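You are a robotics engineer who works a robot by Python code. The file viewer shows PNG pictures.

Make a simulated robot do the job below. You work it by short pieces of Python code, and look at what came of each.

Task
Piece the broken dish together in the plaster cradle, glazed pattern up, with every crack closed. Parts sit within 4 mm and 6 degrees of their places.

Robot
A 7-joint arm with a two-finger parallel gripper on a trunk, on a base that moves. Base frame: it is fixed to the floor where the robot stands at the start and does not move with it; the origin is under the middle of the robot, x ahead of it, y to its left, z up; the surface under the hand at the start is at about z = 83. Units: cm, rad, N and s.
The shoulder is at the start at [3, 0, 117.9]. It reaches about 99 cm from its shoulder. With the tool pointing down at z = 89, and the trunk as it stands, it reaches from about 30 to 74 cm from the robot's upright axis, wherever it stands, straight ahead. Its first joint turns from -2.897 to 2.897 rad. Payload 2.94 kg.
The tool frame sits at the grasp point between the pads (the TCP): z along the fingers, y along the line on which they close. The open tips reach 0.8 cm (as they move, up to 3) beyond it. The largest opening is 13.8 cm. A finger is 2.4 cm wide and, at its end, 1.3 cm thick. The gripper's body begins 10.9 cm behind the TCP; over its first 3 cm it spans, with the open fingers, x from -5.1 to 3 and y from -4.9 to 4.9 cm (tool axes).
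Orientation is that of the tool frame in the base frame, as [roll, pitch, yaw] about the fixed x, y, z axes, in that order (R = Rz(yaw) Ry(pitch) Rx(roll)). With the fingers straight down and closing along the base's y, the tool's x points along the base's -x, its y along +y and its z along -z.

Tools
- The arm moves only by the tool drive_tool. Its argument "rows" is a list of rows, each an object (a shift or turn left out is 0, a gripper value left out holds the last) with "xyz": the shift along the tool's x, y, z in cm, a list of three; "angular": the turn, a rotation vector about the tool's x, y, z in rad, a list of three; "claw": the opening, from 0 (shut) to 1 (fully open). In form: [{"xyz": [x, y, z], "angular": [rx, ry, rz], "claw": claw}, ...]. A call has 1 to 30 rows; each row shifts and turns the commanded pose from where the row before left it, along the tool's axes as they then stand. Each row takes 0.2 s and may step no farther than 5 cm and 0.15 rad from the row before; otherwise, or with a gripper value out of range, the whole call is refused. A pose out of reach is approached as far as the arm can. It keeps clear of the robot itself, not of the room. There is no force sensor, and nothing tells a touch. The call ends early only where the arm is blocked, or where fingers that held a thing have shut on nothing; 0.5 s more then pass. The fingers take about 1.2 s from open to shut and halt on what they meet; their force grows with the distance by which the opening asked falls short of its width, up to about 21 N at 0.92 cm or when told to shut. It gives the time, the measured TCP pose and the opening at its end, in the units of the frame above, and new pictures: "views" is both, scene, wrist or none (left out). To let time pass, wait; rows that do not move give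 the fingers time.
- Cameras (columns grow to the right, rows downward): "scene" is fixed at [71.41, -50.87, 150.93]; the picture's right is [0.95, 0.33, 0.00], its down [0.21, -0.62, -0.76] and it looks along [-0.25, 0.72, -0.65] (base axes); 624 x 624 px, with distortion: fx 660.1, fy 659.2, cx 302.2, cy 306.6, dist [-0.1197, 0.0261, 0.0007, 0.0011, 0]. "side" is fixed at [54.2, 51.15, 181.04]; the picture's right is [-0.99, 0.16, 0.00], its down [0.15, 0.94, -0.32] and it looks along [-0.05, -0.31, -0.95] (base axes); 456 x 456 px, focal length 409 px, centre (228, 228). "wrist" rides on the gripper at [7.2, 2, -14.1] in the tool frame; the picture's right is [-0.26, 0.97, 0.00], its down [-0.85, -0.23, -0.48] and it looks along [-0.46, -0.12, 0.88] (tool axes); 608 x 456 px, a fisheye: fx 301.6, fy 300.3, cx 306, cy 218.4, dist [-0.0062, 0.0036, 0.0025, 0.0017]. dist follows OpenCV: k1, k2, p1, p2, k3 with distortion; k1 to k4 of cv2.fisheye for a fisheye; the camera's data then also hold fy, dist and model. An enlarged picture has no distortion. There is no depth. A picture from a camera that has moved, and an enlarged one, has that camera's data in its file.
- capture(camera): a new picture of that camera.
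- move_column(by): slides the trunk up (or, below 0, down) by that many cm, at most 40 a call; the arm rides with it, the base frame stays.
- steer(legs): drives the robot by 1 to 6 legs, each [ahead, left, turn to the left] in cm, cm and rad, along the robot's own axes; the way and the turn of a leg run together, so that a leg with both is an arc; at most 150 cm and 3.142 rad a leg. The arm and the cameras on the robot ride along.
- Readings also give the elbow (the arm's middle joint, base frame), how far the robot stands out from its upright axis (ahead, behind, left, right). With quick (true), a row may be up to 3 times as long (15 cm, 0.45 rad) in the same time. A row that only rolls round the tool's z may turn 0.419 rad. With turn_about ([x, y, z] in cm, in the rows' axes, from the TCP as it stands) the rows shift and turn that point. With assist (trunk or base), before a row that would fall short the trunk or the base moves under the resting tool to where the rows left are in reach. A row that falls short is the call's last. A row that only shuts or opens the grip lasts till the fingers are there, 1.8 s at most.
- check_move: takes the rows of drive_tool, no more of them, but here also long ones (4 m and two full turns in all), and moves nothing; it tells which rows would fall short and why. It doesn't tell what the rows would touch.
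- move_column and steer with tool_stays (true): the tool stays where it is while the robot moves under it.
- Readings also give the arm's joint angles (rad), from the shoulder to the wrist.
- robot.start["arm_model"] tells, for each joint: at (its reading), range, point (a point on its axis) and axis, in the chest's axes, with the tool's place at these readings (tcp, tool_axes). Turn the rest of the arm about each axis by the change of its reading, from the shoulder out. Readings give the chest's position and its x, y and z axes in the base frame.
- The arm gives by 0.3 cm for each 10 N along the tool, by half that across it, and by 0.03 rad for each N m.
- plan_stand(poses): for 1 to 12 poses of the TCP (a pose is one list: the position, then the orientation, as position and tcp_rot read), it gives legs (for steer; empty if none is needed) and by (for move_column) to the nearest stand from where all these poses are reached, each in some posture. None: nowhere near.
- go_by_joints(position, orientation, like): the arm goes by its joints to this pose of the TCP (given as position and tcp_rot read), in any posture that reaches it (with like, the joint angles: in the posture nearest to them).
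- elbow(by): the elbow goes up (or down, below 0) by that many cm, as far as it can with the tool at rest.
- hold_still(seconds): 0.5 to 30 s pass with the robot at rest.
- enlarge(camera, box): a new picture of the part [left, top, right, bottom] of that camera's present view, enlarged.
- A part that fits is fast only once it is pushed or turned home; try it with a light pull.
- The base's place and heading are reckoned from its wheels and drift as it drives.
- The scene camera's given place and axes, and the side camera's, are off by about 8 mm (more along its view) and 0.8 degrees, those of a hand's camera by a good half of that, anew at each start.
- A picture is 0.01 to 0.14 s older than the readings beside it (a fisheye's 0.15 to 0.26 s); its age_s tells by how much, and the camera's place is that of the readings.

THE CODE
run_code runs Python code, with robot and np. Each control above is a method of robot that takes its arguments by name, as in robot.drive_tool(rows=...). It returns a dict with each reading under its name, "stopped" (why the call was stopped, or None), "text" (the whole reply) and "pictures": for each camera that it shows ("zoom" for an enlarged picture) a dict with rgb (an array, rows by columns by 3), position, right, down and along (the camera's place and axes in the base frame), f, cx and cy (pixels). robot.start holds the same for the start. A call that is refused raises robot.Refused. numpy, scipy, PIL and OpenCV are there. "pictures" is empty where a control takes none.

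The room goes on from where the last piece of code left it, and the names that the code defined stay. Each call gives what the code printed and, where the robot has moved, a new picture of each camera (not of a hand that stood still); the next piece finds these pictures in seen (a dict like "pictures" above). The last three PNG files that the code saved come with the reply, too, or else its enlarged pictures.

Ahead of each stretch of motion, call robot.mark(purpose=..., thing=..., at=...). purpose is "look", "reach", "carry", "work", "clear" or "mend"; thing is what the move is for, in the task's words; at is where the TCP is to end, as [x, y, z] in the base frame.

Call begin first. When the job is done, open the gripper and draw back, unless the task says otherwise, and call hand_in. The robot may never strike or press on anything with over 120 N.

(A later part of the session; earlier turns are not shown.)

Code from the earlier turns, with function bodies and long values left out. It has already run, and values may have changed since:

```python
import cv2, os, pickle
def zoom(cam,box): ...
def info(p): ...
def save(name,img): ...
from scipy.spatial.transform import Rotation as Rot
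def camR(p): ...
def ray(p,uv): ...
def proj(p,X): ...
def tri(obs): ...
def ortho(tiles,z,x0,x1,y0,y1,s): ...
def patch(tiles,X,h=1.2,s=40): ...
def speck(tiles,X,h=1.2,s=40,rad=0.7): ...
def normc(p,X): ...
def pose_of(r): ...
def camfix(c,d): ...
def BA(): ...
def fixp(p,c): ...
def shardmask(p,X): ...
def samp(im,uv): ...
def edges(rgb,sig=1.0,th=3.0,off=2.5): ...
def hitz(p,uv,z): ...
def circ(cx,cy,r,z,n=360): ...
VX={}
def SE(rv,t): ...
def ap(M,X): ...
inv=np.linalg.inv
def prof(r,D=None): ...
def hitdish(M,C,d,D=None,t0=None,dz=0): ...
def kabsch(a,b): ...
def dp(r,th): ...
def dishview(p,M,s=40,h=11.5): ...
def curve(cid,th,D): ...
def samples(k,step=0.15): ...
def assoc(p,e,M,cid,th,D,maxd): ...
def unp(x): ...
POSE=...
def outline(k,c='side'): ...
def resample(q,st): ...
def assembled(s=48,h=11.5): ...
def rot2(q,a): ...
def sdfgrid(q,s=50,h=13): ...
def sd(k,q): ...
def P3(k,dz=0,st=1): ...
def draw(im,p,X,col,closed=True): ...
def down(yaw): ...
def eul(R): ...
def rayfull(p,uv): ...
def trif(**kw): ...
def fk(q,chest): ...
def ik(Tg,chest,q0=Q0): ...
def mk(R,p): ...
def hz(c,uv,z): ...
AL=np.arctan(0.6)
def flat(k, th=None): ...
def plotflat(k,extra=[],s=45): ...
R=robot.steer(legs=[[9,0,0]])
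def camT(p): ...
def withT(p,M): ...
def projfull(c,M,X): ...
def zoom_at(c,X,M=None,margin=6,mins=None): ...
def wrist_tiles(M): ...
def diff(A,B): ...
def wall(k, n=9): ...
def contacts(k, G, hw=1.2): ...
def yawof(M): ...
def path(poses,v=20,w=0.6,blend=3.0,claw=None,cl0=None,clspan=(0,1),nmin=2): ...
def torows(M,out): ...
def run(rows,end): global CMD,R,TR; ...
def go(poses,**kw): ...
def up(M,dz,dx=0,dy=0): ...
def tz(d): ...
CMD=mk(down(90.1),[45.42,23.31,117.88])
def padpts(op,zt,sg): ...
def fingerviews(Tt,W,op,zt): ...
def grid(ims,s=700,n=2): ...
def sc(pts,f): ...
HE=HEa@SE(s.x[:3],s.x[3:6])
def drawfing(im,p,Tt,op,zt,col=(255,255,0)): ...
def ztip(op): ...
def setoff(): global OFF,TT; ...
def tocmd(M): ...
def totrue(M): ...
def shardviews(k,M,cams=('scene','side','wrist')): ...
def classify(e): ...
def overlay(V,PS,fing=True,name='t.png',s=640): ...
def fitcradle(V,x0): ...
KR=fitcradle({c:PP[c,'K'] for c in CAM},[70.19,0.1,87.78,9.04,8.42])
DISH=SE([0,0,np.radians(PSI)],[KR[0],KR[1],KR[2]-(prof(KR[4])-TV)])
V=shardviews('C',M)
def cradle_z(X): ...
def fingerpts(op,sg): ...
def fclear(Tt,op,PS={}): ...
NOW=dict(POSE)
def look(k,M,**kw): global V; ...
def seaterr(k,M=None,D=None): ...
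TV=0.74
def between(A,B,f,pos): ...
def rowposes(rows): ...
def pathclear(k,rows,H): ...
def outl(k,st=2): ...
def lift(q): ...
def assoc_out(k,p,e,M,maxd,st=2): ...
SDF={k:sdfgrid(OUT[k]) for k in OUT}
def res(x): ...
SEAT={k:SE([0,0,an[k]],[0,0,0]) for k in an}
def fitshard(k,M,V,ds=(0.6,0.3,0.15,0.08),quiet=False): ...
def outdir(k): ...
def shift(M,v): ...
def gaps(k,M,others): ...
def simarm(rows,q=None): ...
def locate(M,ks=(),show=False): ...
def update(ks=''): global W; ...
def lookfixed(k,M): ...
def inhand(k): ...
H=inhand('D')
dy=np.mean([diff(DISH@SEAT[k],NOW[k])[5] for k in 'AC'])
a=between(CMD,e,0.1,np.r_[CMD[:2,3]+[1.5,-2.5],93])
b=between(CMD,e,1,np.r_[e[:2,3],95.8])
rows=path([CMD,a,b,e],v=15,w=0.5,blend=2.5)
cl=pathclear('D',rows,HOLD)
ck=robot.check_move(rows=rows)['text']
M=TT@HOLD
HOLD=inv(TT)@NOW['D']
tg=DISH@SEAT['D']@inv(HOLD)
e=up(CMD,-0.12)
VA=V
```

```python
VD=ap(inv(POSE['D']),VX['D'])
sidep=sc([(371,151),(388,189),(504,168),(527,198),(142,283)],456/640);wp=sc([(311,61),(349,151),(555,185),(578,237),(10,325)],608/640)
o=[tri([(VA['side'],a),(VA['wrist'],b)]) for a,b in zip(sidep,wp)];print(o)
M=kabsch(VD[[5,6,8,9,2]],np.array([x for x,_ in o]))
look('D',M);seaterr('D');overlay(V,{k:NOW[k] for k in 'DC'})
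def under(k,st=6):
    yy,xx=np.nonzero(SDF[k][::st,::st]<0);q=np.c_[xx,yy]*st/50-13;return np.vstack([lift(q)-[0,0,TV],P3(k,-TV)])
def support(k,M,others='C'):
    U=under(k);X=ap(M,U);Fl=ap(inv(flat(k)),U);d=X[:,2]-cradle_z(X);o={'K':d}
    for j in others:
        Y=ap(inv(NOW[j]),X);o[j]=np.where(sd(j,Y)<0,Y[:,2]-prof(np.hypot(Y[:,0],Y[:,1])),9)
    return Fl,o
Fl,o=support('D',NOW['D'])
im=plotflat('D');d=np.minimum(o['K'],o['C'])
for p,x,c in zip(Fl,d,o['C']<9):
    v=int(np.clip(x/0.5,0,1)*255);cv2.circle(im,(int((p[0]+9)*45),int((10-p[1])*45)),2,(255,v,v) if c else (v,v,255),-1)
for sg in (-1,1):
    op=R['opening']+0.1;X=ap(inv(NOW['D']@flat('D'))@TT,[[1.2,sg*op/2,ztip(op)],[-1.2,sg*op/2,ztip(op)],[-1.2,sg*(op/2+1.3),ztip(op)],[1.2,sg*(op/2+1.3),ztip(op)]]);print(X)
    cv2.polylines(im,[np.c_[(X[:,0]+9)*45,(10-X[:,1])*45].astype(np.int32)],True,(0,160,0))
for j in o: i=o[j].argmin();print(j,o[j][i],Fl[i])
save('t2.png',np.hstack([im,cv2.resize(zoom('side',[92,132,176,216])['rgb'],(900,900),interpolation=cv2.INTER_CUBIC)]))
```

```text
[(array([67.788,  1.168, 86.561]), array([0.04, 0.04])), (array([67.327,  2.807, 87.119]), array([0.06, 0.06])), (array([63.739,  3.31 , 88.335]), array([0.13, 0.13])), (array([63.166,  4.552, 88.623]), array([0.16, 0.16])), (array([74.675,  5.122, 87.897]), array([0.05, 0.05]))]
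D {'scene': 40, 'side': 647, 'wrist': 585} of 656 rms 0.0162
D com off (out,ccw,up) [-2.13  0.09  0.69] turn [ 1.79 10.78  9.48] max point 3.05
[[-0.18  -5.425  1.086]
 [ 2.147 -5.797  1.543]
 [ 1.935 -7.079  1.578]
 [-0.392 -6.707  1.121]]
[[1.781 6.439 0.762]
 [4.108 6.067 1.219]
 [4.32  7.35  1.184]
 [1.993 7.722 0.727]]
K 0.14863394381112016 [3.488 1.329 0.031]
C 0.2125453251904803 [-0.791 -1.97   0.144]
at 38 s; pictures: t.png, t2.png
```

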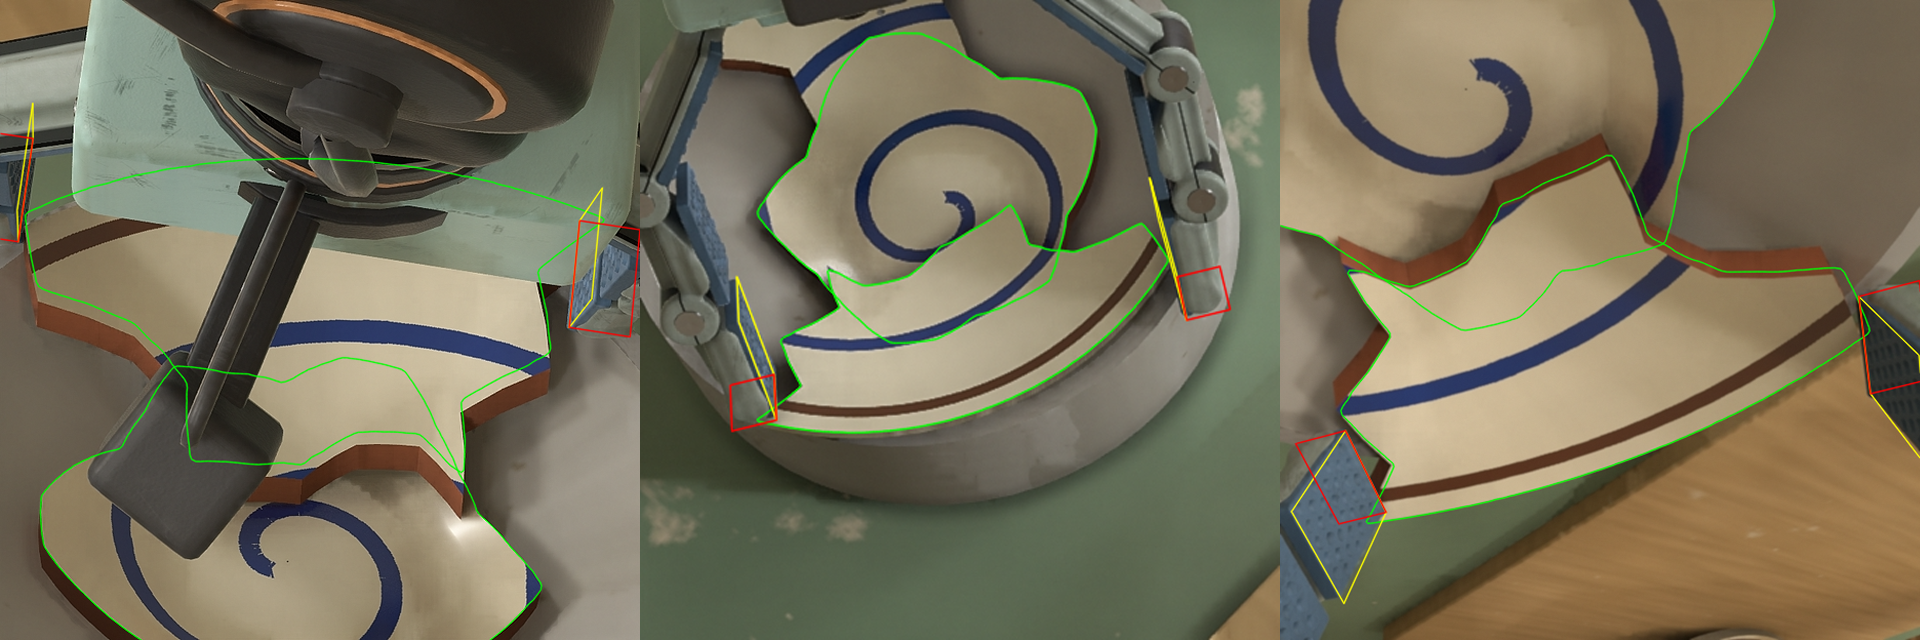

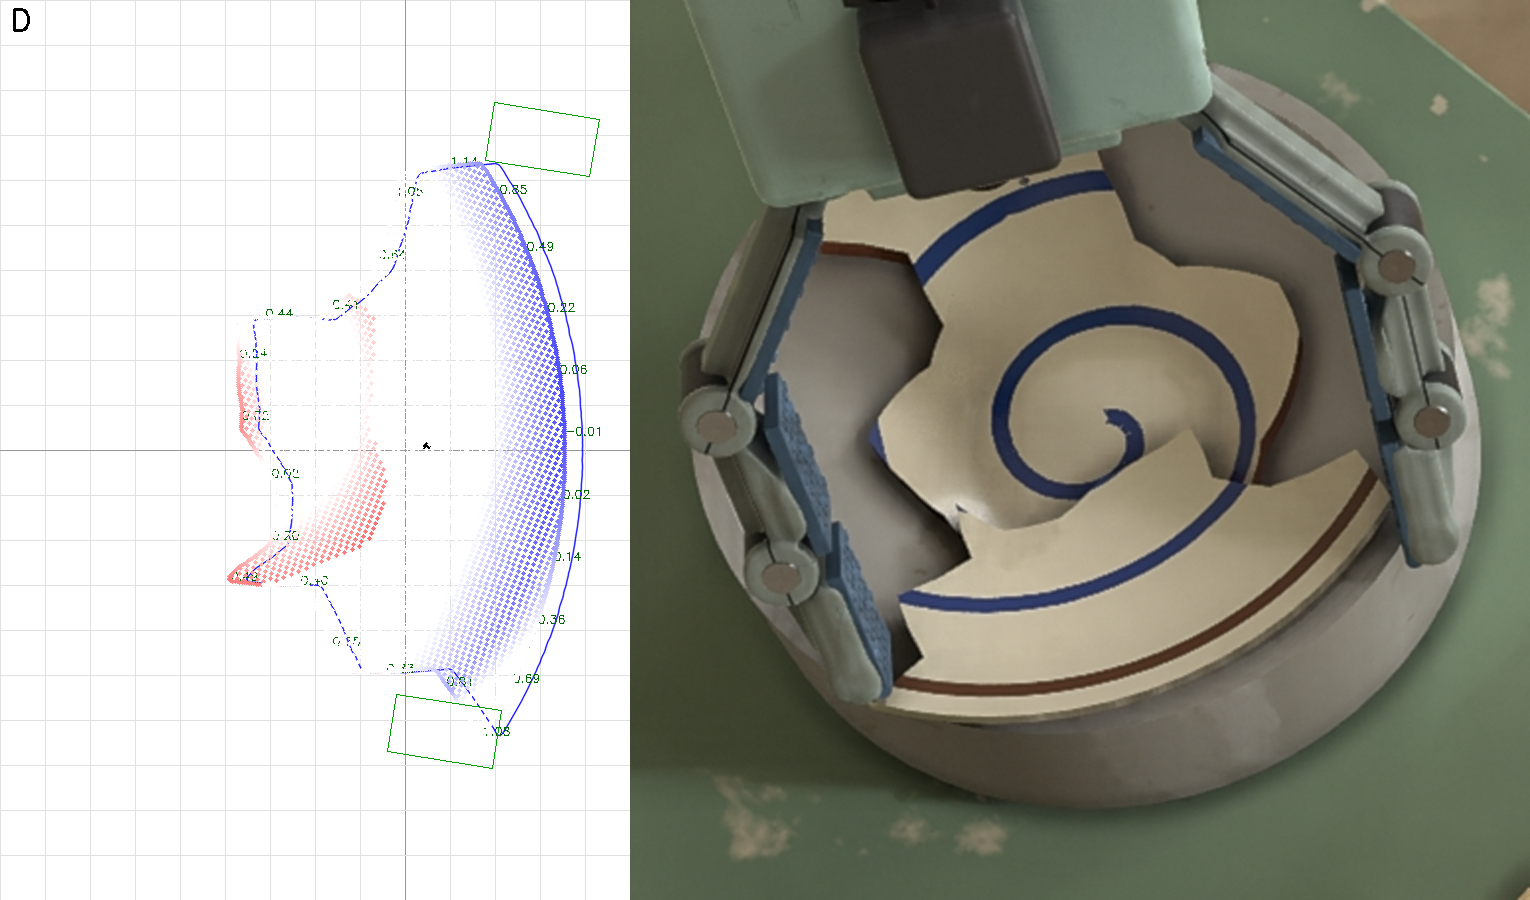

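```python
update('C')
M=up(NOW['D'],-0.2)
look('D',M,ds=(0.5,0.5,0.4,0.3,0.15,0.08));seaterr('D');overlay(V,{k:NOW[k] for k in 'DC'})
Fl,o=support('D',NOW['D'])
def fingbox(Tt,op,sg): return ap(Tt,[[1.2,sg*(op/2+.05),ztip(op)],[-1.2,sg*(op/2+.05),ztip(op)],[-1.2,sg*(op/2+1.35),ztip(op)],[1.2,sg*(op/2+1.35),ztip(op)]])
for sg in (-1,1): print(ap(inv(NOW['D']@flat('D')),fingbox(TT,R['opening'],sg)))
for j in o: i=o[j].argmin();print(j,o[j][i],Fl[i])
print(robot.capture(camera='side')['text'])
print(fclear(TT,R['opening']))
```

```text
specks [ 0  2  4  7  8  9 10 12 15 16 17 18 19] rms 0.0054 {'C': 478}
true-cmd [ 0.162  0.211 -0.025  0.167  0.014 -0.   ]
D {'scene': 42, 'side': 650, 'wrist': 586} of 656 rms 0.0167
D com off (out,ccw,up) [-2.12  0.09  0.7 ] turn [ 1.79 10.79  9.48] max point 3.05
[[-0.173 -5.425  1.047]
 [ 2.153 -5.797  1.504]
 [ 1.941 -7.08   1.539]
 [-0.385 -6.707  1.082]]
[[1.789 6.439 0.723]
 [4.115 6.067 1.18 ]
 [4.327 7.349 1.145]
 [2.001 7.721 0.688]]
K 0.1525121688444102 [3.482 1.375 0.034]
C 0.21665043355065272 [-0.791 -1.97   0.144]
taken
{-1: {'K': 0.16}, 1: {'K': -0.0}}
at 38 s; pictures: t.png
```

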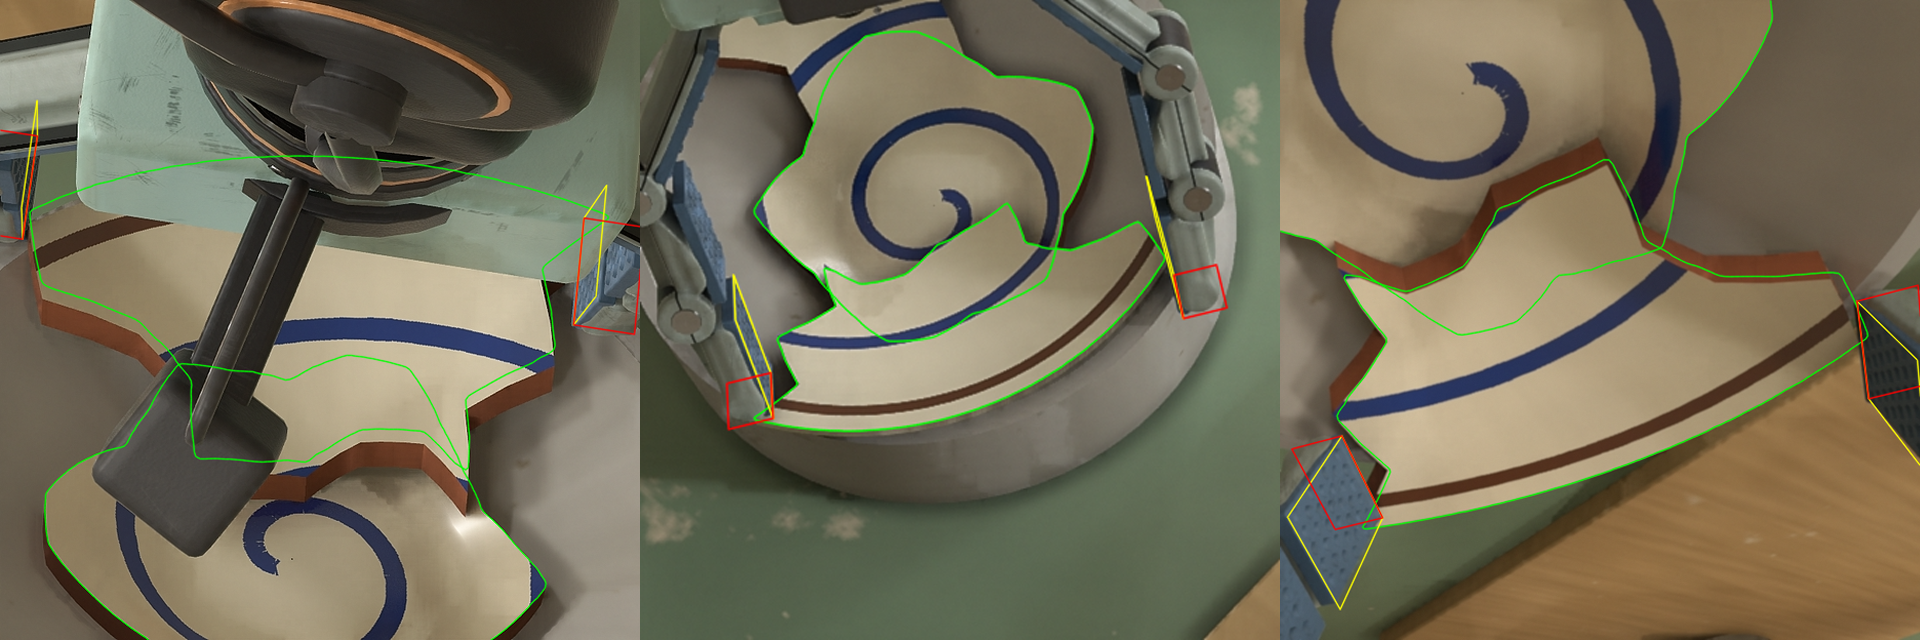

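```python
for c in V:
    print(c,V[c]['age_s']);seaterr('D',fitshard('D',NOW['D'],{c:V[c]}))
R=robot.hold_still(seconds=0.5);print(R['t'])
update('C')
look('D',up(NOW['D'],-0.2),ds=(0.5,0.5,0.4,0.3,0.15,0.08));seaterr('D');overlay(V,{k:NOW[k] for k in 'DC'})
Fl,o=support('D',NOW['D'])
for sg in (-1,1): print(ap(inv(NOW['D']@flat('D')),fingbox(TT,R['opening'],sg)))
for j in o: i=o[j].argmin();print(j,o[j][i],Fl[i])
```

```text
scene 0.021
D {'scene': 286} of 656 rms 0.0149
D com off (out,ccw,up) [-2.37  0.06  0.48] turn [ 1.61 10.81  9.59] max point 3.26
side 0.041
D {'side': 650} of 656 rms 0.0072
D com off (out,ccw,up) [-2.33  0.07  0.56] turn [ 1.74 10.72  9.63] max point 3.24
wrist 0.16
D {'wrist': 652} of 656 rms 0.0052
D com off (out,ccw,up) [-1.99 -0.05  0.46] turn [ 1.1  10.54  8.59] max point 2.77
38.4
specks [ 0  2  4  7  8  9 10 12 15 16 17 18 19] rms 0.0057 {'C': 456}
true-cmd [ 0.168  0.19  -0.01   0.173 -0.062 -0.027]
D {'scene': 290, 'side': 648, 'wrist': 652} of 656 rms 0.0088
D com off (out,ccw,up) [-2.39  0.06  0.52] turn [ 1.58 10.74  9.57] max point 3.29
[[ 0.038 -5.437  1.277]
 [ 2.364 -5.813  1.731]
 [ 2.151 -7.095  1.763]
 [-0.175 -6.719  1.309]]
[[2.013 6.426 0.98 ]
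 [4.339 6.051 1.434]
 [4.552 7.332 1.402]
 [2.226 7.708 0.948]]
K -0.06794536467893408 [ 3.554 -0.379 -0.008]
C -0.017108241318368522 [-0.658 -2.014  0.149]
at 38 s; pictures: scene, wrist, side, t.png
```

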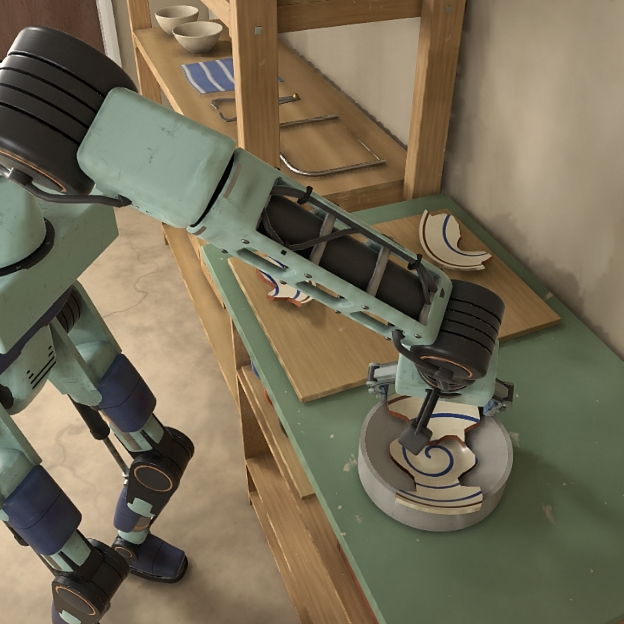

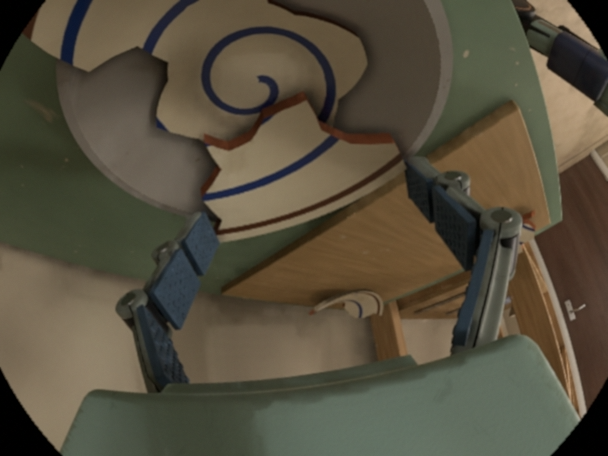

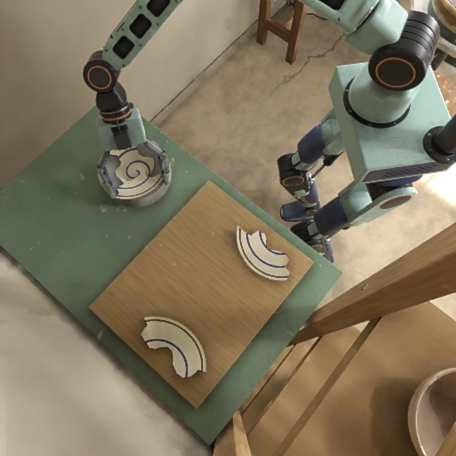

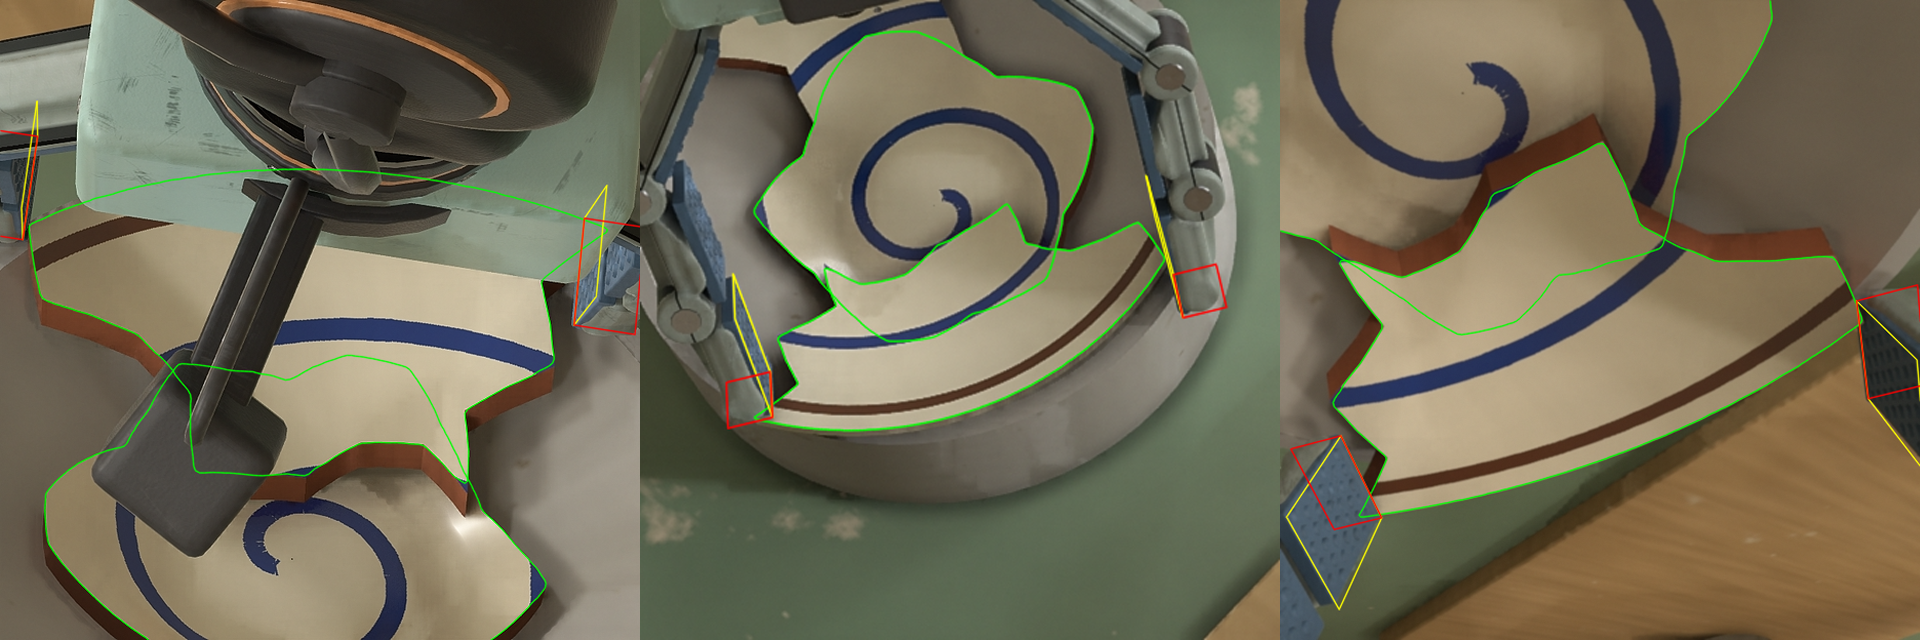

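```python
def pivot(k,ang,out=0,lift_=0):
    # seat pose, slid outward along the slope, then inner end raised by ang about the cradle's lip
    Fm=DISH@SEAT[k]@flat(k);x=(KR[4]-7.5)/np.cos(AL)
    return Fm@SE([0,0,0],[x,0,lift_])@SE([0,np.radians(ang),0],[0,0,0])@SE([0,0,0],[-x+out,0,0])@inv(flat(k))@np.eye(4)
def minc(c): return min(min(v.values()) for v in c.values())
PS={'C':NOW['C'],'A':NOW['A']}
for tilt in (0,6,12):
  for x in (-3.3,):
    for z in (0.45,0.6,0.75):
        G=flat('D')@SE([0,0,0],[x,-0.03,z])@SE([0,np.radians(tilt),0],[0,0,0])@mk(down(89),[0,0,0]);c=contacts('D',G);op=c[1,0]-c[0,0]-0.1;Gt=G@tz(-ztip(op))
        print(tilt,x,z,c.tolist());print('   now',fclear(NOW['D']@Gt,op,PS),minc(fclear(NOW['D']@Gt,op+0.9,PS)),'end',[minc(fclear(pivot('D',a,0.15)@Gt,op,PS)) for a in (3,5,7)],fclear(pivot('D',5,0.15)@Gt,op+0.5,PS))
```

```text
0 -3.3 0.45 [[-3.05, -1.2, -1.2, -0.05, -0.05], [3.0, -1.18, 0.1, -0.65, -0.0]]
   now {-1: {'K': -0.32, 'C': -0.5}, 1: {'K': 0.41, 'C': -0.3}} -0.52 end [-0.55, -0.34, -0.18] {-1: {'K': -0.29, 'C': 0.72}, 1: {'K': -0.26, 'C': 0.29}}
0 -3.3 0.6 [[-2.96, -1.18, 0.12, -0.51, -0.0], [3.0, -1.17, 0.01, -0.5, -0.0]]
   now {-1: {'K': -0.15, 'C': -0.38}, 1: {'K': 0.58, 'C': -0.13}} -0.36 end [-0.41, -0.2, 0.0] {-1: {'K': -0.11, 'C': 0.47}, 1: {'K': -0.08, 'C': -0.18}}
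0 -3.3 0.75 [[-2.96, -1.17, 0.02, -0.36, -0.0], [3.0, -1.17, -0.03, -0.35, -0.0]]
   now {-1: {'K': -0.0, 'C': -0.24}, 1: {'K': 0.72, 'C': 0.01}} -0.22 end [-0.24, -0.04, 0.17] {-1: {'K': 0.05, 'C': 0.31}, 1: {'K': 0.08, 'C': -0.01}}
6 -3.3 0.45 [[-3.15, -1.2, -1.2, -0.12, -0.12], [3.0, -1.19, 0.11, -0.71, -0.0]]
   now {-1: {'K': -0.21, 'C': -0.4}, 1: {'K': 0.42, 'C': -0.23}} -0.44 end [-0.44, -0.24, -0.11] {-1: {'K': -0.28}, 1: {'K': -0.26, 'C': 0.83}}
6 -3.3 0.6 [[-3.01, -1.17, -1.14, -0.08, -0.0], [3.0, -1.19, 0.02, -0.56, -0.02]]
   now {-1: {'K': -0.03, 'C': -0.27}, 1: {'K': 0.62, 'C': -0.04}} -0.26 end [-0.29, -0.09, 0.08] {-1: {'K': -0.09, 'C': 0.6}, 1: {'K': -0.07, 'C': -0.06}}
6 -3.3 0.75 [[-2.96, -1.19, 0.03, -0.42, -0.0], [3.0, -1.2, -0.03, -0.41, -0.04]]
   now {-1: {'K': 0.13, 'C': -0.1}, 1: {'K': 0.79, 'C': 0.12}} -0.1 end [-0.12, 0.08, 0.25] {-1: {'K': 0.08, 'C': 0.45}, 1: {'K': 0.11, 'C': 0.11}}
12 -3.3 0.45 [[-3.15, -1.18, -1.18, -0.24, -0.24], [3.0, -1.2, 0.13, -0.84, -0.01]]
   now {-1: {'K': -0.18, 'C': -0.26}, 1: {'K': 0.28, 'C': -0.26}} -0.38 end [-0.48, -0.36, -0.24] {-1: {'K': -0.41}, 1: {'K': -0.4, 'C': 0.95}}
12 -3.3 0.6 [[-3.1, -1.19, -1.19, -0.07, -0.07], [3.0, -1.2, 0.07, -0.7, -0.0]]
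   now {-1: {'K': -0.01, 'C': -0.1}, 1: {'K': 0.46, 'C': -0.11}} -0.23 end [-0.31, -0.19, -0.07] {-1: {'K': -0.24, 'C': 1.15}, 1: {'K': -0.23, 'C': 0.7}}
12 -3.3 0.75 [[-2.97, -1.19, -0.07, -0.54, -0.0], [3.0, -1.2, -0.03, -0.54, -0.0]]
   now {-1: {'K': 0.18, 'C': 0.03}, 1: {'K': 0.65, 'C': 0.04}} -0.05 end [-0.12, 0.0, 0.12] {-1: {'K': -0.05, 'C': 0.59}, 1: {'K': -0.04, 'C': 0.23}}
at 38 s; pictures: none, as the robot has not moved
```

```python
GD2=flat('D')@SE([0,0,0],[-3.28,-0.03,0.73])@SE([0,np.radians(10.5),0],[0,0,0])@mk(down(89.5),[0,0,0]);print(contacts('D',GD2))
g=NOW['D']@GD2@tz(-ztip(5.85));e=tocmd(g@tz(-1.3));a=between(CMD,e,0.1,(CMD@tz(-2.4))[:3,3]);b=tocmd(g@tz(-2.8))
rows=path([CMD,a,b,e],v=5,w=0.35,blend=1.0,claw=6.8/13.8,cl0=11.9/13.8,clspan=(0.25,0.75))
op=11.9;cl=[]
for r,M in zip(rows,rowposes(rows)):
    op0=op;op=r.get('claw',op/13.8)*13.8;cl.append(min(minc(fclear(totrue(M),o_,{k:NOW[k] for k in 'ACD'})) for o_ in (op,op0)))
print(cl);assert min(cl[1:])>0.2
robot.mark(purpose='mend',thing='the middle-sized rim shard of the dish',at=g[:3,3].tolist())
run(rows,e);update('C');look('D',NOW['D']);seaterr('D');overlay(V,{k:NOW[k] for k in 'DC'})
```

```text
[[-3.02 -1.18 -1.14 -0.13 -0.04]
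 [ 2.99 -1.19  0.18 -0.52 -0.  ]]
[0.18, 0.68, 1.29, 1.42, 1.61, 1.62, 2.27, 2.31, 2.3, 1.98, 1.44, 1.22]
t 41.3 rows 12 stopped None opening 6.83 q [0.414, 0.977, 0.569, 1.407, -0.375, 0.892, -1.658] chest [9.21, -0.03, 117.92]
read-cmd [ 0.058  0.107  0.053  0.228  0.222 -0.433]
specks [ 0  5  7  8  9 10 11 12 13 14 15 16 17 18 19 22 23] rms 0.0038 {'C': 271}
true-cmd [ 0.189  0.301 -0.016  0.242  0.222 -0.159]
D {'scene': 34, 'side': 29, 'wrist': 49} of 656 rms 0.0388
D com off (out,ccw,up) [-2.68  0.11  0.49] turn [5.89 9.86 5.87] max point 3.23
at 41 s; pictures: scene, wrist, side, t.png
```

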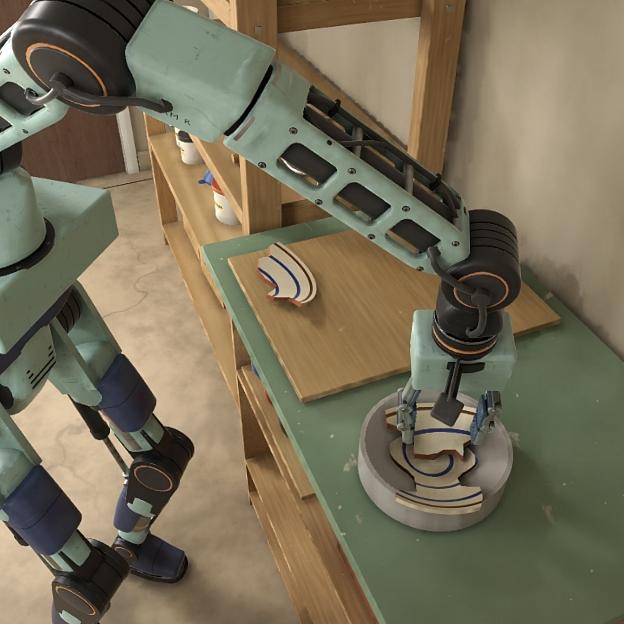

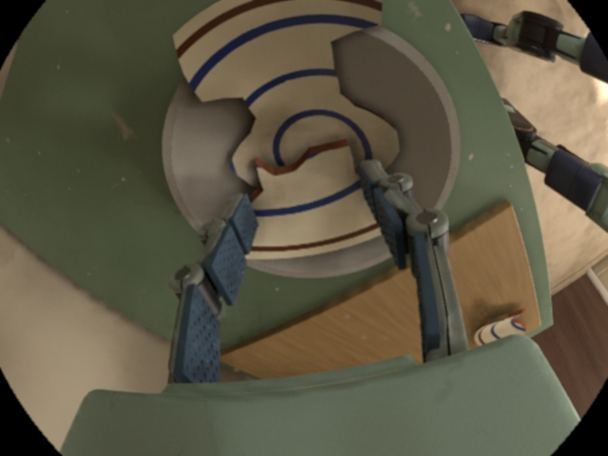

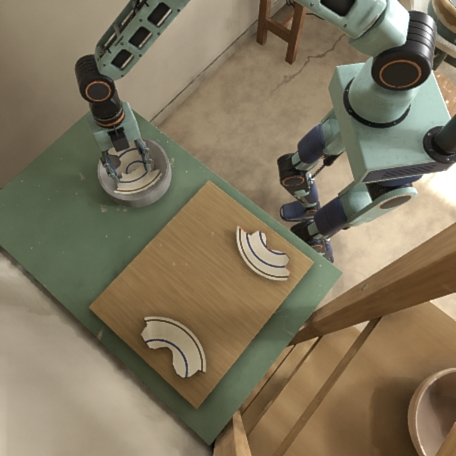

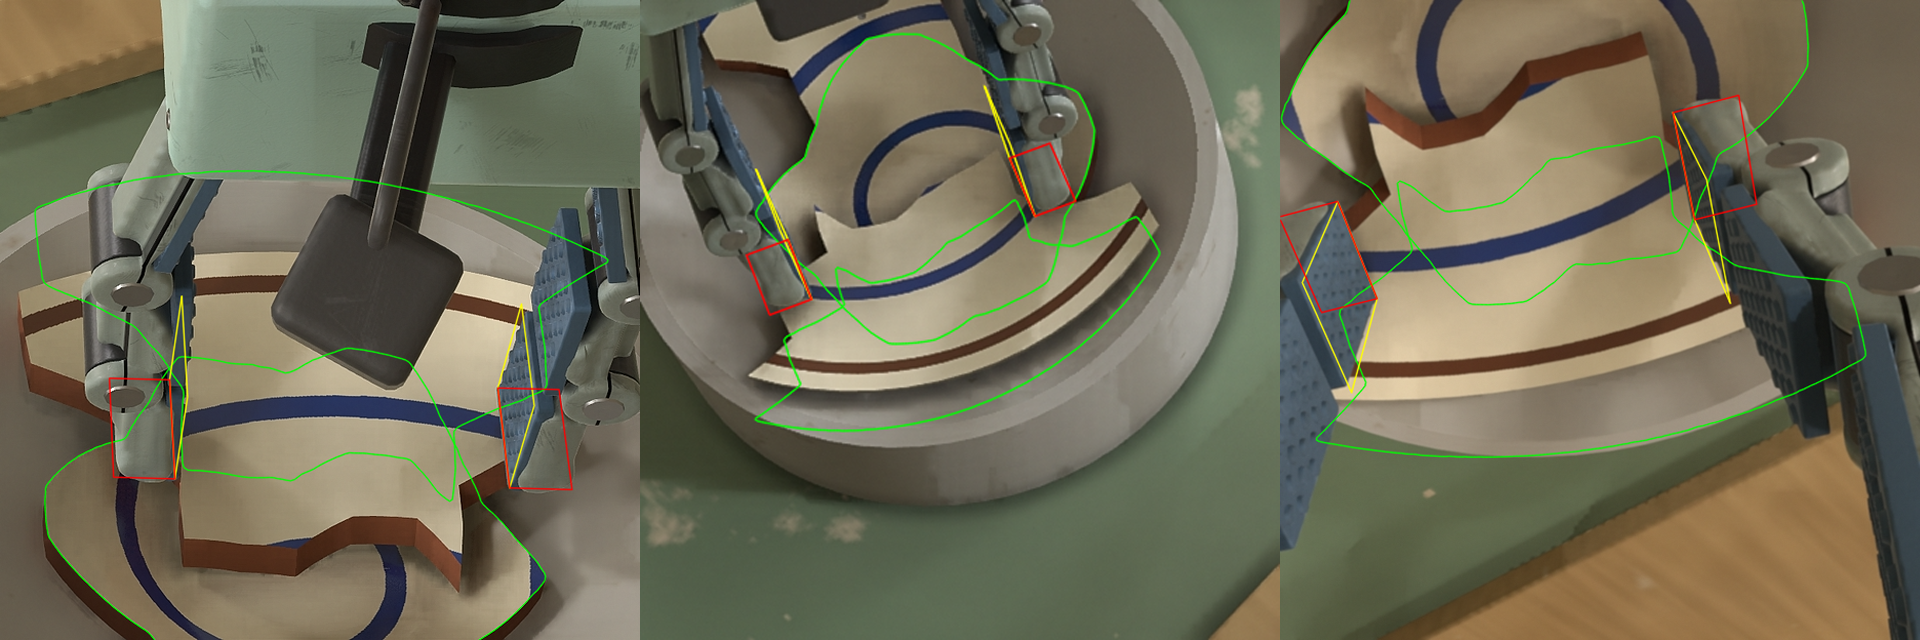

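```python
scp=sc([(182,539),(458,485),(465,553),(299,544)],624/640);wp=sc([(367,57),(109,196),(93,123),(250,84)],608/640)
o=[tri([(V['scene'],a),(V['wrist'],b)]) for a,b in zip(scp,wp)]
o2=[tri([(V['scene'],a),(V['side'],b)]) for a,b in zip(sc([(18,292),(29,361)],624/640),sc([(518,223),(492,182)],456/640))]
print(o,o2)
M=kabsch(VD[[5,3,4,9,8]],np.array([x for x,_ in o[:3]+o2]))
look('D',M);seaterr('D');overlay(V,{k:NOW[k] for k in 'DC'})
for c in V: seaterr('D',fitshard('D',NOW['D'],{c:V[c]},ds=(0.15,0.08)))
Fl,o=support('D',NOW['D'])
for j in o: i=o[j].argmin();print(j,o[j][i],Fl[i])
for tilt in (0,6,12):
  for x in (-3.3,):
    for z in (0.3,0.45,0.6,0.75):
        G=flat('D')@SE([0,0,0],[x,-0.03,z])@SE([0,np.radians(tilt),0],[0,0,0])@mk(down(89),[0,0,0]);op=5.85;Gt=G@tz(-ztip(op))
        print(tilt,x,z,'now',fclear(NOW['D']@Gt,op,PS),minc(fclear(NOW['D']@Gt,op+0.9,PS)))
```

```text
[(array([67.954, -0.904, 85.969]), array([0., 0.])), (array([73.313,  1.925, 86.658]), array([0.03, 0.03])), (array([73.657,  0.504, 86.164]), array([0.07, 0.07])), (array([70.334, -0.505, 86.342]), array([0.01, 0.01]))] [(array([63.219,  3.041, 87.846]), array([0.02, 0.02])), (array([63.88 ,  1.428, 87.588]), array([0.02, 0.02]))]
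D {'scene': 395, 'side': 637, 'wrist': 519} of 656 rms 0.0074
D com off (out,ccw,up) [-4.37  0.02  1.03] turn [ 0.89 18.96  8.46] max point 5.04
D {'scene': 395} of 656 rms 0.0066
D com off (out,ccw,up) [-4.35  0.01  0.97] turn [ 0.98 18.98  8.49] max point 5.02
D {'side': 637} of 656 rms 0.0069
D com off (out,ccw,up) [-4.32  0.04  1.07] turn [ 0.92 18.9   8.5 ] max point 5.00
D {'wrist': 520} of 656 rms 0.0057
D com off (out,ccw,up) [-4.36  0.01  1.03] turn [ 0.75 18.91  8.36] max point 5.02
K -0.04635700919097019 [1.726 6.318 1.071]
C -0.024924022666256818 [ 1.758 -1.557  0.066]
0 -3.3 0.3 now {-1: {'K': -0.27, 'C': -0.97}, 1: {'K': 0.06, 'C': -0.66}} -0.9
0 -3.3 0.45 now {-1: {'K': -0.13, 'C': -0.83}, 1: {'K': 0.19, 'C': -0.53}} -0.76
0 -3.3 0.6 now {-1: {'K': 0.02, 'C': -0.65}, 1: {'K': 0.33, 'C': -0.39}} -0.6
0 -3.3 0.75 now {-1: {'K': 0.16, 'C': -0.5}, 1: {'K': 0.47, 'C': -0.26}} -0.46
6 -3.3 0.3 now {-1: {'K': -0.14, 'C': -0.84}, 1: {'K': 0.17, 'C': -0.56}} -0.79
6 -3.3 0.45 now {-1: {'K': 0.0, 'C': -0.67}, 1: {'K': 0.3, 'C': -0.42}} -0.65
6 -3.3 0.6 now {-1: {'K': 0.15, 'C': -0.53}, 1: {'K': 0.44, 'C': -0.28}} -0.5
6 -3.3 0.75 now {-1: {'K': 0.29, 'C': -0.38}, 1: {'K': 0.58, 'C': -0.15}} -0.36
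12 -3.3 0.3 now {-1: {'K': -0.0, 'C': -0.71}, 1: {'K': 0.28, 'C': -0.44}} -0.71
12 -3.3 0.45 now {-1: {'K': 0.14, 'C': -0.55}, 1: {'K': 0.42, 'C': -0.31}} -0.55
12 -3.3 0.6 now {-1: {'K': 0.28, 'C': -0.4}, 1: {'K': 0.55, 'C': -0.17}} -0.41
12 -3.3 0.75 now {-1: {'K': 0.43, 'C': -0.26}, 1: {'K': 0.69, 'C': -0.03}} -0.26
at 41 s; pictures: t.png
```

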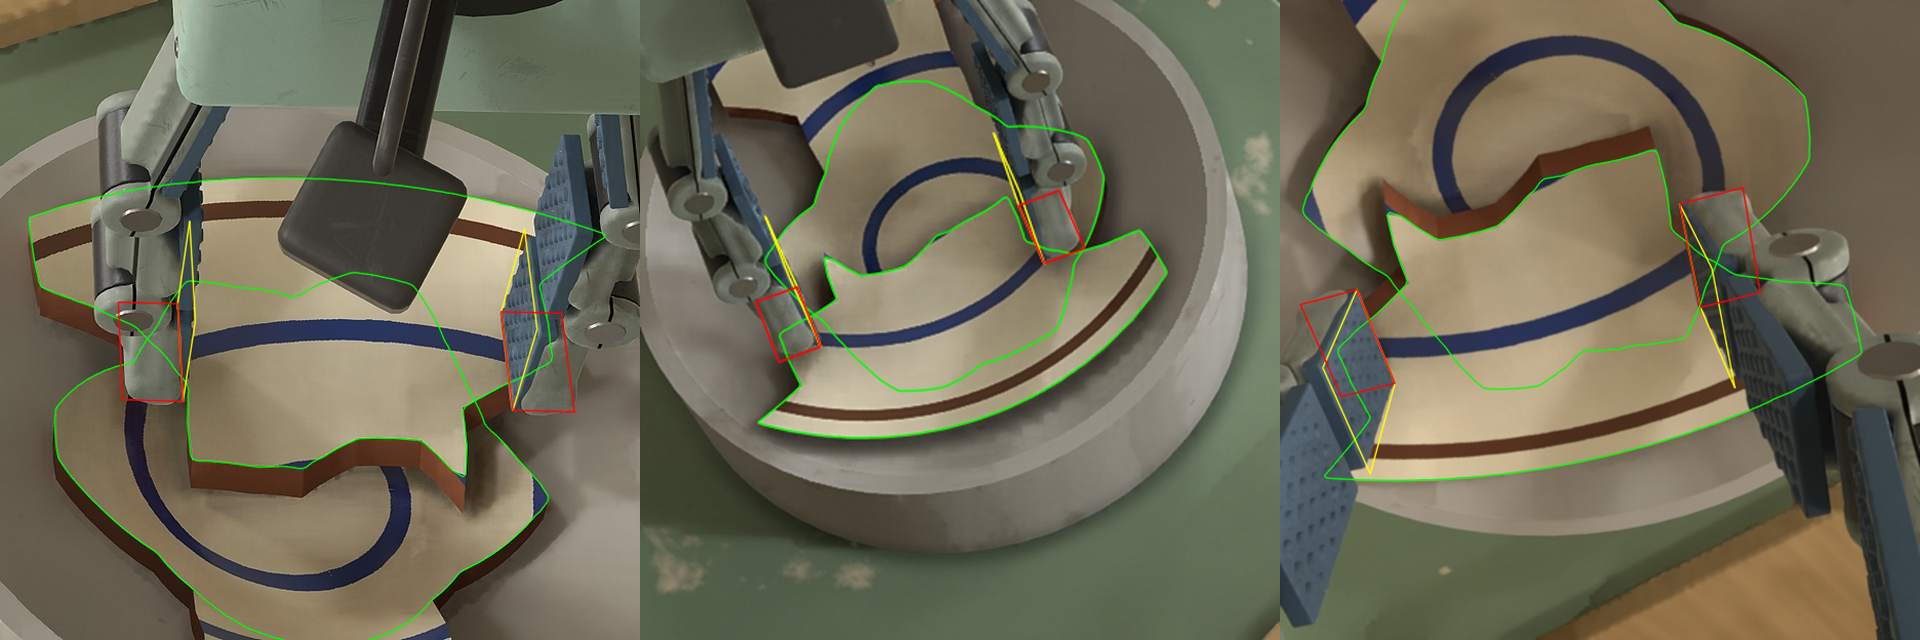

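```python
def fingerpts(op,sg,rad=0.25):
    x,y=np.meshgrid(np.linspace(-1.2,1.2,25),np.linspace(0.05,1.3,14));x=x.ravel();y=y.ravel()
    d=np.hypot(np.maximum(y-(1.3-rad),0),np.maximum(np.abs(x)-(1.28-rad),0)*(y>0.3));k=d<=rad+1e-6;x,y,d=x[k],y[k],d[k];z=-(rad-np.sqrt(np.maximum(rad**2-d**2,0)))
    P=np.c_[x,sg*(op/2+y),z+ztip(op)];return np.vstack([P,P-[0,0,0.5]])
res_=[]
for tilt in (6,12,18,24):
  for roll in (-3,0,3,6):
    for x in (-3.25,):
      for z in np.arange(0.5,1.4,0.03):
        G=flat('D')@SE([0,0,0],[x,-0.03,z])@SE([0,np.radians(tilt),0],[0,0,0])@SE([-np.radians(roll),0,0],[0,0,0])@mk(down(89.5),[0,0,0]);Gt=G@tz(-ztip(5.85))
        if minc(fclear(NOW['D']@Gt,5.85,PS))>=-0.01: break
      X=ap(inv(G),wall('D',16));X=X[(np.abs(X[:,0])<=1.2)&(X[:,2]<=0)&(np.abs(X[:,1])>2.8)]
      print(tilt,roll,round(z,2),'area',[(round((X[:,1]*s>0).sum()*0.0025,2),X[X[:,1]*s>0,2].min(initial=0).round(2)) for s in (-1,1)],'pre',minc(fclear(NOW['D']@Gt,6.8,PS)),'end',[minc(fclear(pivot('D',a,0.1)@Gt,5.85,PS)) for a in (0,2,4)])
```

```text
6 -3 1.19 area [(np.float64(0.2), np.float64(-0.13)), (np.float64(0.0), np.float64(0.0))] pre -0.12 end [-0.08, 0.09, 0.29]
6 0 0.98 area [(np.float64(0.31), np.float64(-0.19)), (np.float64(0.27), np.float64(-0.17))] pre -0.09 end [-0.16, 0.01, 0.22]
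6 3 0.92 area [(np.float64(0.14), np.float64(-0.09)), (np.float64(0.64), np.float64(-0.39))] pre -0.23 end [-0.41, -0.2, -0.03]
6 6 1.13 area [(np.float64(0.0), np.float64(0.0)), (np.float64(0.55), np.float64(-0.33))] pre -0.26 end [-0.36, -0.19, 0.01]
12 -3 1.07 area [(np.float64(0.49), np.float64(-0.37)), (np.float64(0.03), np.float64(-0.06))] pre -0.15 end [-0.11, 0.07, 0.19]
12 0 0.83 area [(np.float64(0.66), np.float64(-0.46)), (np.float64(0.62), np.float64(-0.45))] pre -0.16 end [-0.21, -0.02, 0.16]
12 3 0.8 area [(np.float64(0.44), np.float64(-0.33)), (np.float64(0.96), np.float64(-0.64))] pre -0.24 end [-0.42, -0.22, -0.09]
12 6 1.01 area [(np.float64(0.0), np.float64(0.0)), (np.float64(0.84), np.float64(-0.58))] pre -0.28 end [-0.37, -0.2, -0.08]
18 -3 0.98 area [(np.float64(0.73), np.float64(-0.59)), (np.float64(0.22), np.float64(-0.28))] pre -0.15 end [-0.27, -0.15, -0.02]
18 0 0.74 area [(np.float64(0.97), np.float64(-0.69)), (np.float64(0.89), np.float64(-0.69))] pre -0.14 end [-0.31, -0.19, -0.06]
18 3 0.77 area [(np.float64(0.6), np.float64(-0.51)), (np.float64(1.08), np.float64(-0.81))] pre -0.26 end [-0.5, -0.37, -0.25]
18 6 0.98 area [(np.float64(0.05), np.float64(-0.12)), (np.float64(0.97), np.float64(-0.74))] pre -0.28 end [-0.48, -0.36, -0.23]
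24 -3 1.04 area [(np.float64(0.71), np.float64(-0.67)), (np.float64(0.23), np.float64(-0.36))] pre -0.02 end [-0.32, -0.19, -0.06]
24 0 0.83 area [(np.float64(0.89), np.float64(-0.75)), (np.float64(0.83), np.float64(-0.74))] pre -0.08 end [-0.33, -0.21, -0.08]
24 3 0.89 area [(np.float64(0.46), np.float64(-0.51)), (np.float64(0.97), np.float64(-0.82))] pre -0.25 end [-0.48, -0.36, -0.23]
24 6 1.07 area [(np.float64(0.06), np.float64(-0.17)), (np.float64(0.89), np.float64(-0.8))] pre -0.29 end [-0.5, -0.37, -0.24]
at 41 s; pictures: none, as the robot has not moved
```

```python
GD2=flat('D')@SE([0,0,0],[-3.27,-0.03,0.84])@SE([0,np.radians(13.5),0],[0,0,0])@mk(down(89.5),[0,0,0]);print(contacts('D',GD2))
g=NOW['D']@GD2@tz(-ztip(5.85));OFF=np.array([0.19,0.22,0,0.1,0.15,-0.05]);e=tocmd(g@tz(-0.55));b=tocmd(g@tz(-1.3))
rows=path([CMD,b,e],v=4,w=0.3,blend=0.7,claw=6.5/13.8)
cl=[minc(fclear(totrue(M),6.5,{k:NOW[k] for k in 'ACD'})) for M in rowposes(rows)];print(cl);assert min(cl)>0.2
robot.mark(purpose='mend',thing='the middle-sized rim shard of the dish',at=g[:3,3].tolist())
run(rows,e);update('AC');look('D',NOW['D']);seaterr('D');overlay(V,{k:NOW[k] for k in 'DC'})
g=NOW['D']@GD2@tz(-ztip(5.85));print(diff(g,TT))
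```

```text
[[-3.02 -1.19 -1.18 -0.08 -0.01]
 [ 2.99 -1.2   0.14 -0.48 -0.  ]]
[0.27, 0.33, 0.45, 1.18, 0.97, 0.64, 0.47]
t 43.0 rows 7 stopped None opening 6.52 q [0.278, 0.909, 0.429, 1.484, -0.501, 0.808, -1.48] chest [9.22, -0.03, 117.92]
read-cmd [-0.022  0.06   0.081  0.074 -0.154  0.122]
specks [ 0  5  6  7  8  9 10 11 12 13 14 15 16 17 18 19 20 22 23] rms 0.0048 {'A': 601, 'C': 211}
true-cmd [ 0.16   0.235  0.023 -0.007 -0.113  0.189]
D {'scene': 482, 'side': 647, 'wrist': 553} of 656 rms 0.0074
D com off (out,ccw,up) [-4.36  0.02  1.04] turn [ 0.88 18.96  8.46] max point 5.04
[-0.055  0.024  0.57  -0.11  -0.256  0.244]
at 43 s; pictures: scene, wrist, side, t.png
```

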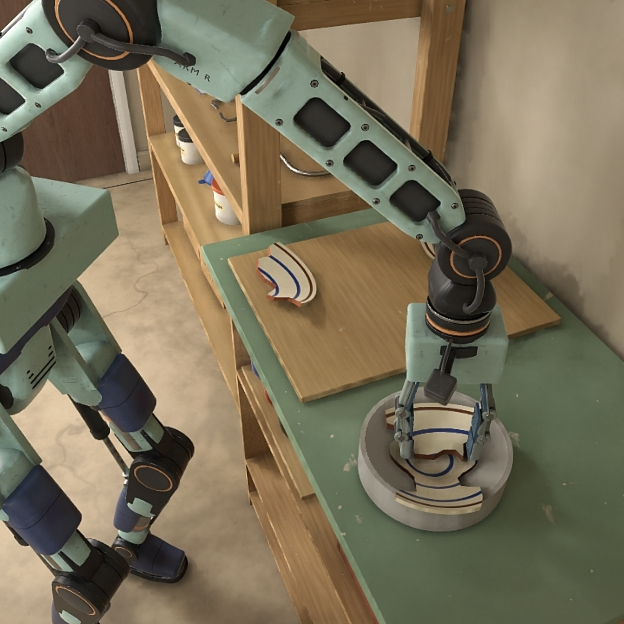

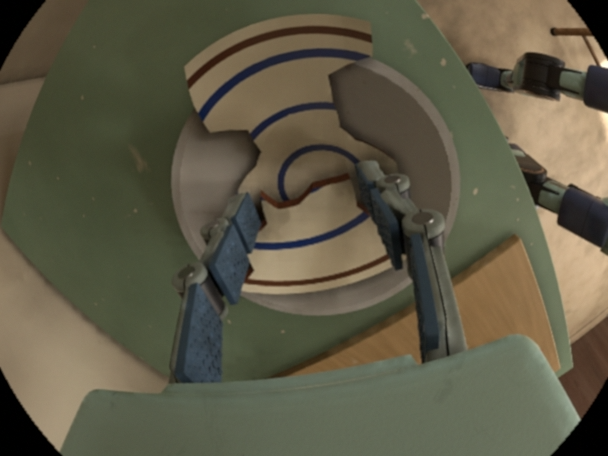

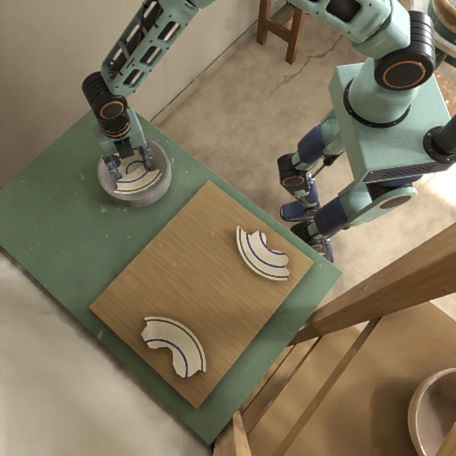

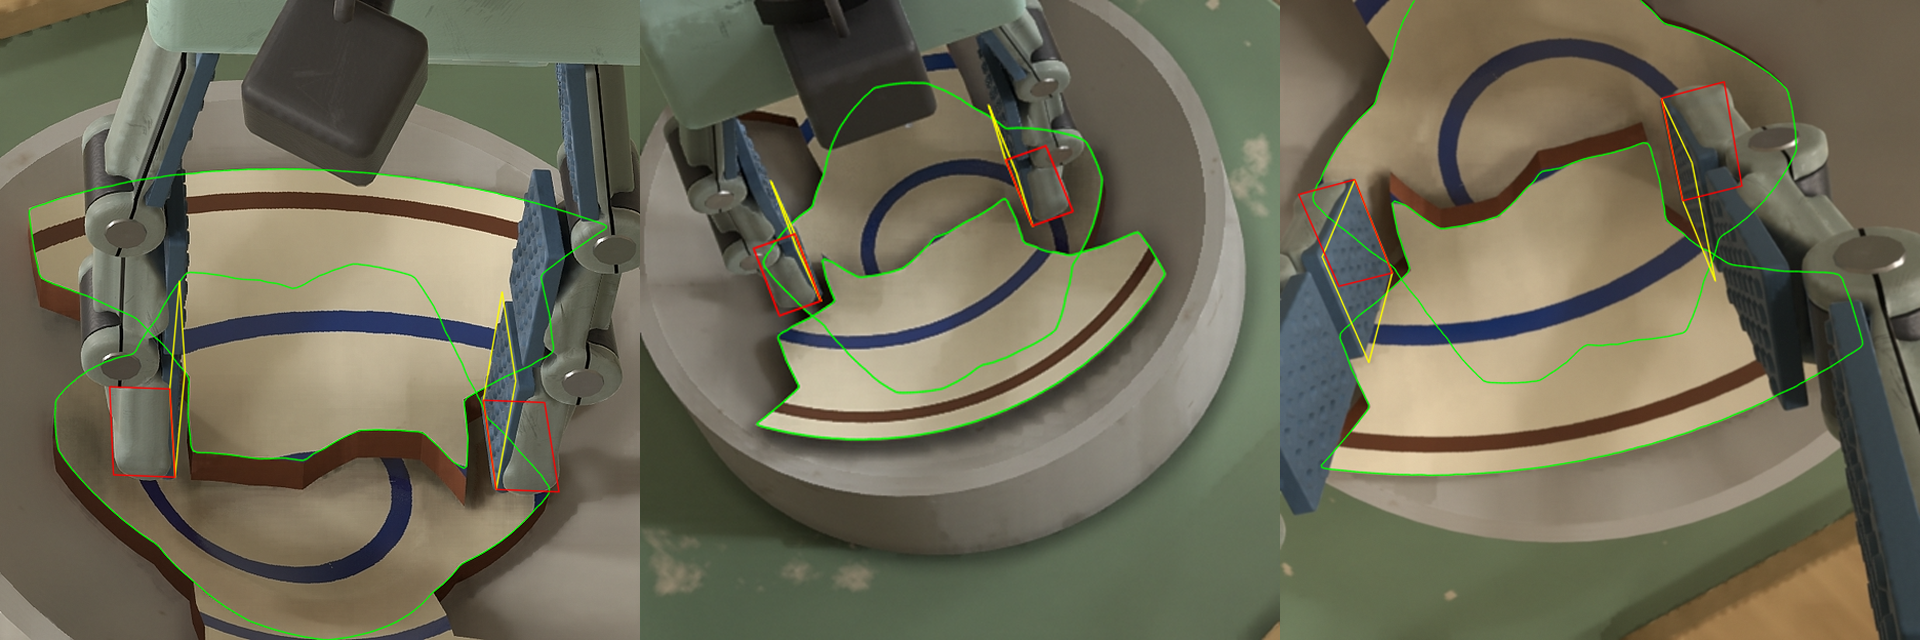

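```python
e=tocmd(g);rows=path([CMD,e],v=3);rows[-1]['claw']=6.1/13.8
run(rows+[{'claw':4.8/13.8}],e);update('A');look('C',NOW['C']);seaterr('C');look('D',NOW['D']);seaterr('D');overlay(V,{k:NOW[k] for k in 'DC'})
HOLD=inv(TT)@NOW['D'];print(contacts('D',inv(HOLD)@tz(ztip(R['opening']))),fclear(TT,R['opening'],PS))
print([minc(fclear(pivot('D',a,0.1)@inv(HOLD),R['opening'],PS)) for a in (0,2,3,4)])
```

```text
t 44.5 rows 5 stopped None opening 5.87 q [0.279, 0.925, 0.428, 1.468, -0.496, 0.817, -1.48] chest [9.21, -0.03, 117.92]
read-cmd [-0.067 -0.046  0.111  0.143  0.285 -0.168]
specks [ 0  5  7  8  9 10 11 12 13 14 15 16 17 18 19 20 22 23] rms 0.0045 {'A': 589}
true-cmd [ 0.103  0.198 -0.039  0.163  0.278 -0.096]
C {'scene': 239, 'side': 169, 'wrist': 212} of 627 rms 0.0122
C com off (out,ccw,up) [-0.03  0.01 -0.05] turn [ 0.21 -0.32 -0.3 ] max point 0.10
D {'scene': 396, 'side': 642, 'wrist': 521} of 656 rms 0.0096
D com off (out,ccw,up) [-4.36  0.1   1.06] turn [ 1.15 18.6   8.21] max point 5.02
[[-2.97 -1.2  -0.1  -0.55 -0.  ]
 [ 3.   -1.2   0.08 -0.54 -0.  ]] {-1: {'K': 0.68, 'C': -0.03}, 1: {'K': 0.89, 'C': 0.17}}
[-0.24, -0.06, 0.01, 0.07]
at 45 s; pictures: scene, wrist, side, t.png
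```

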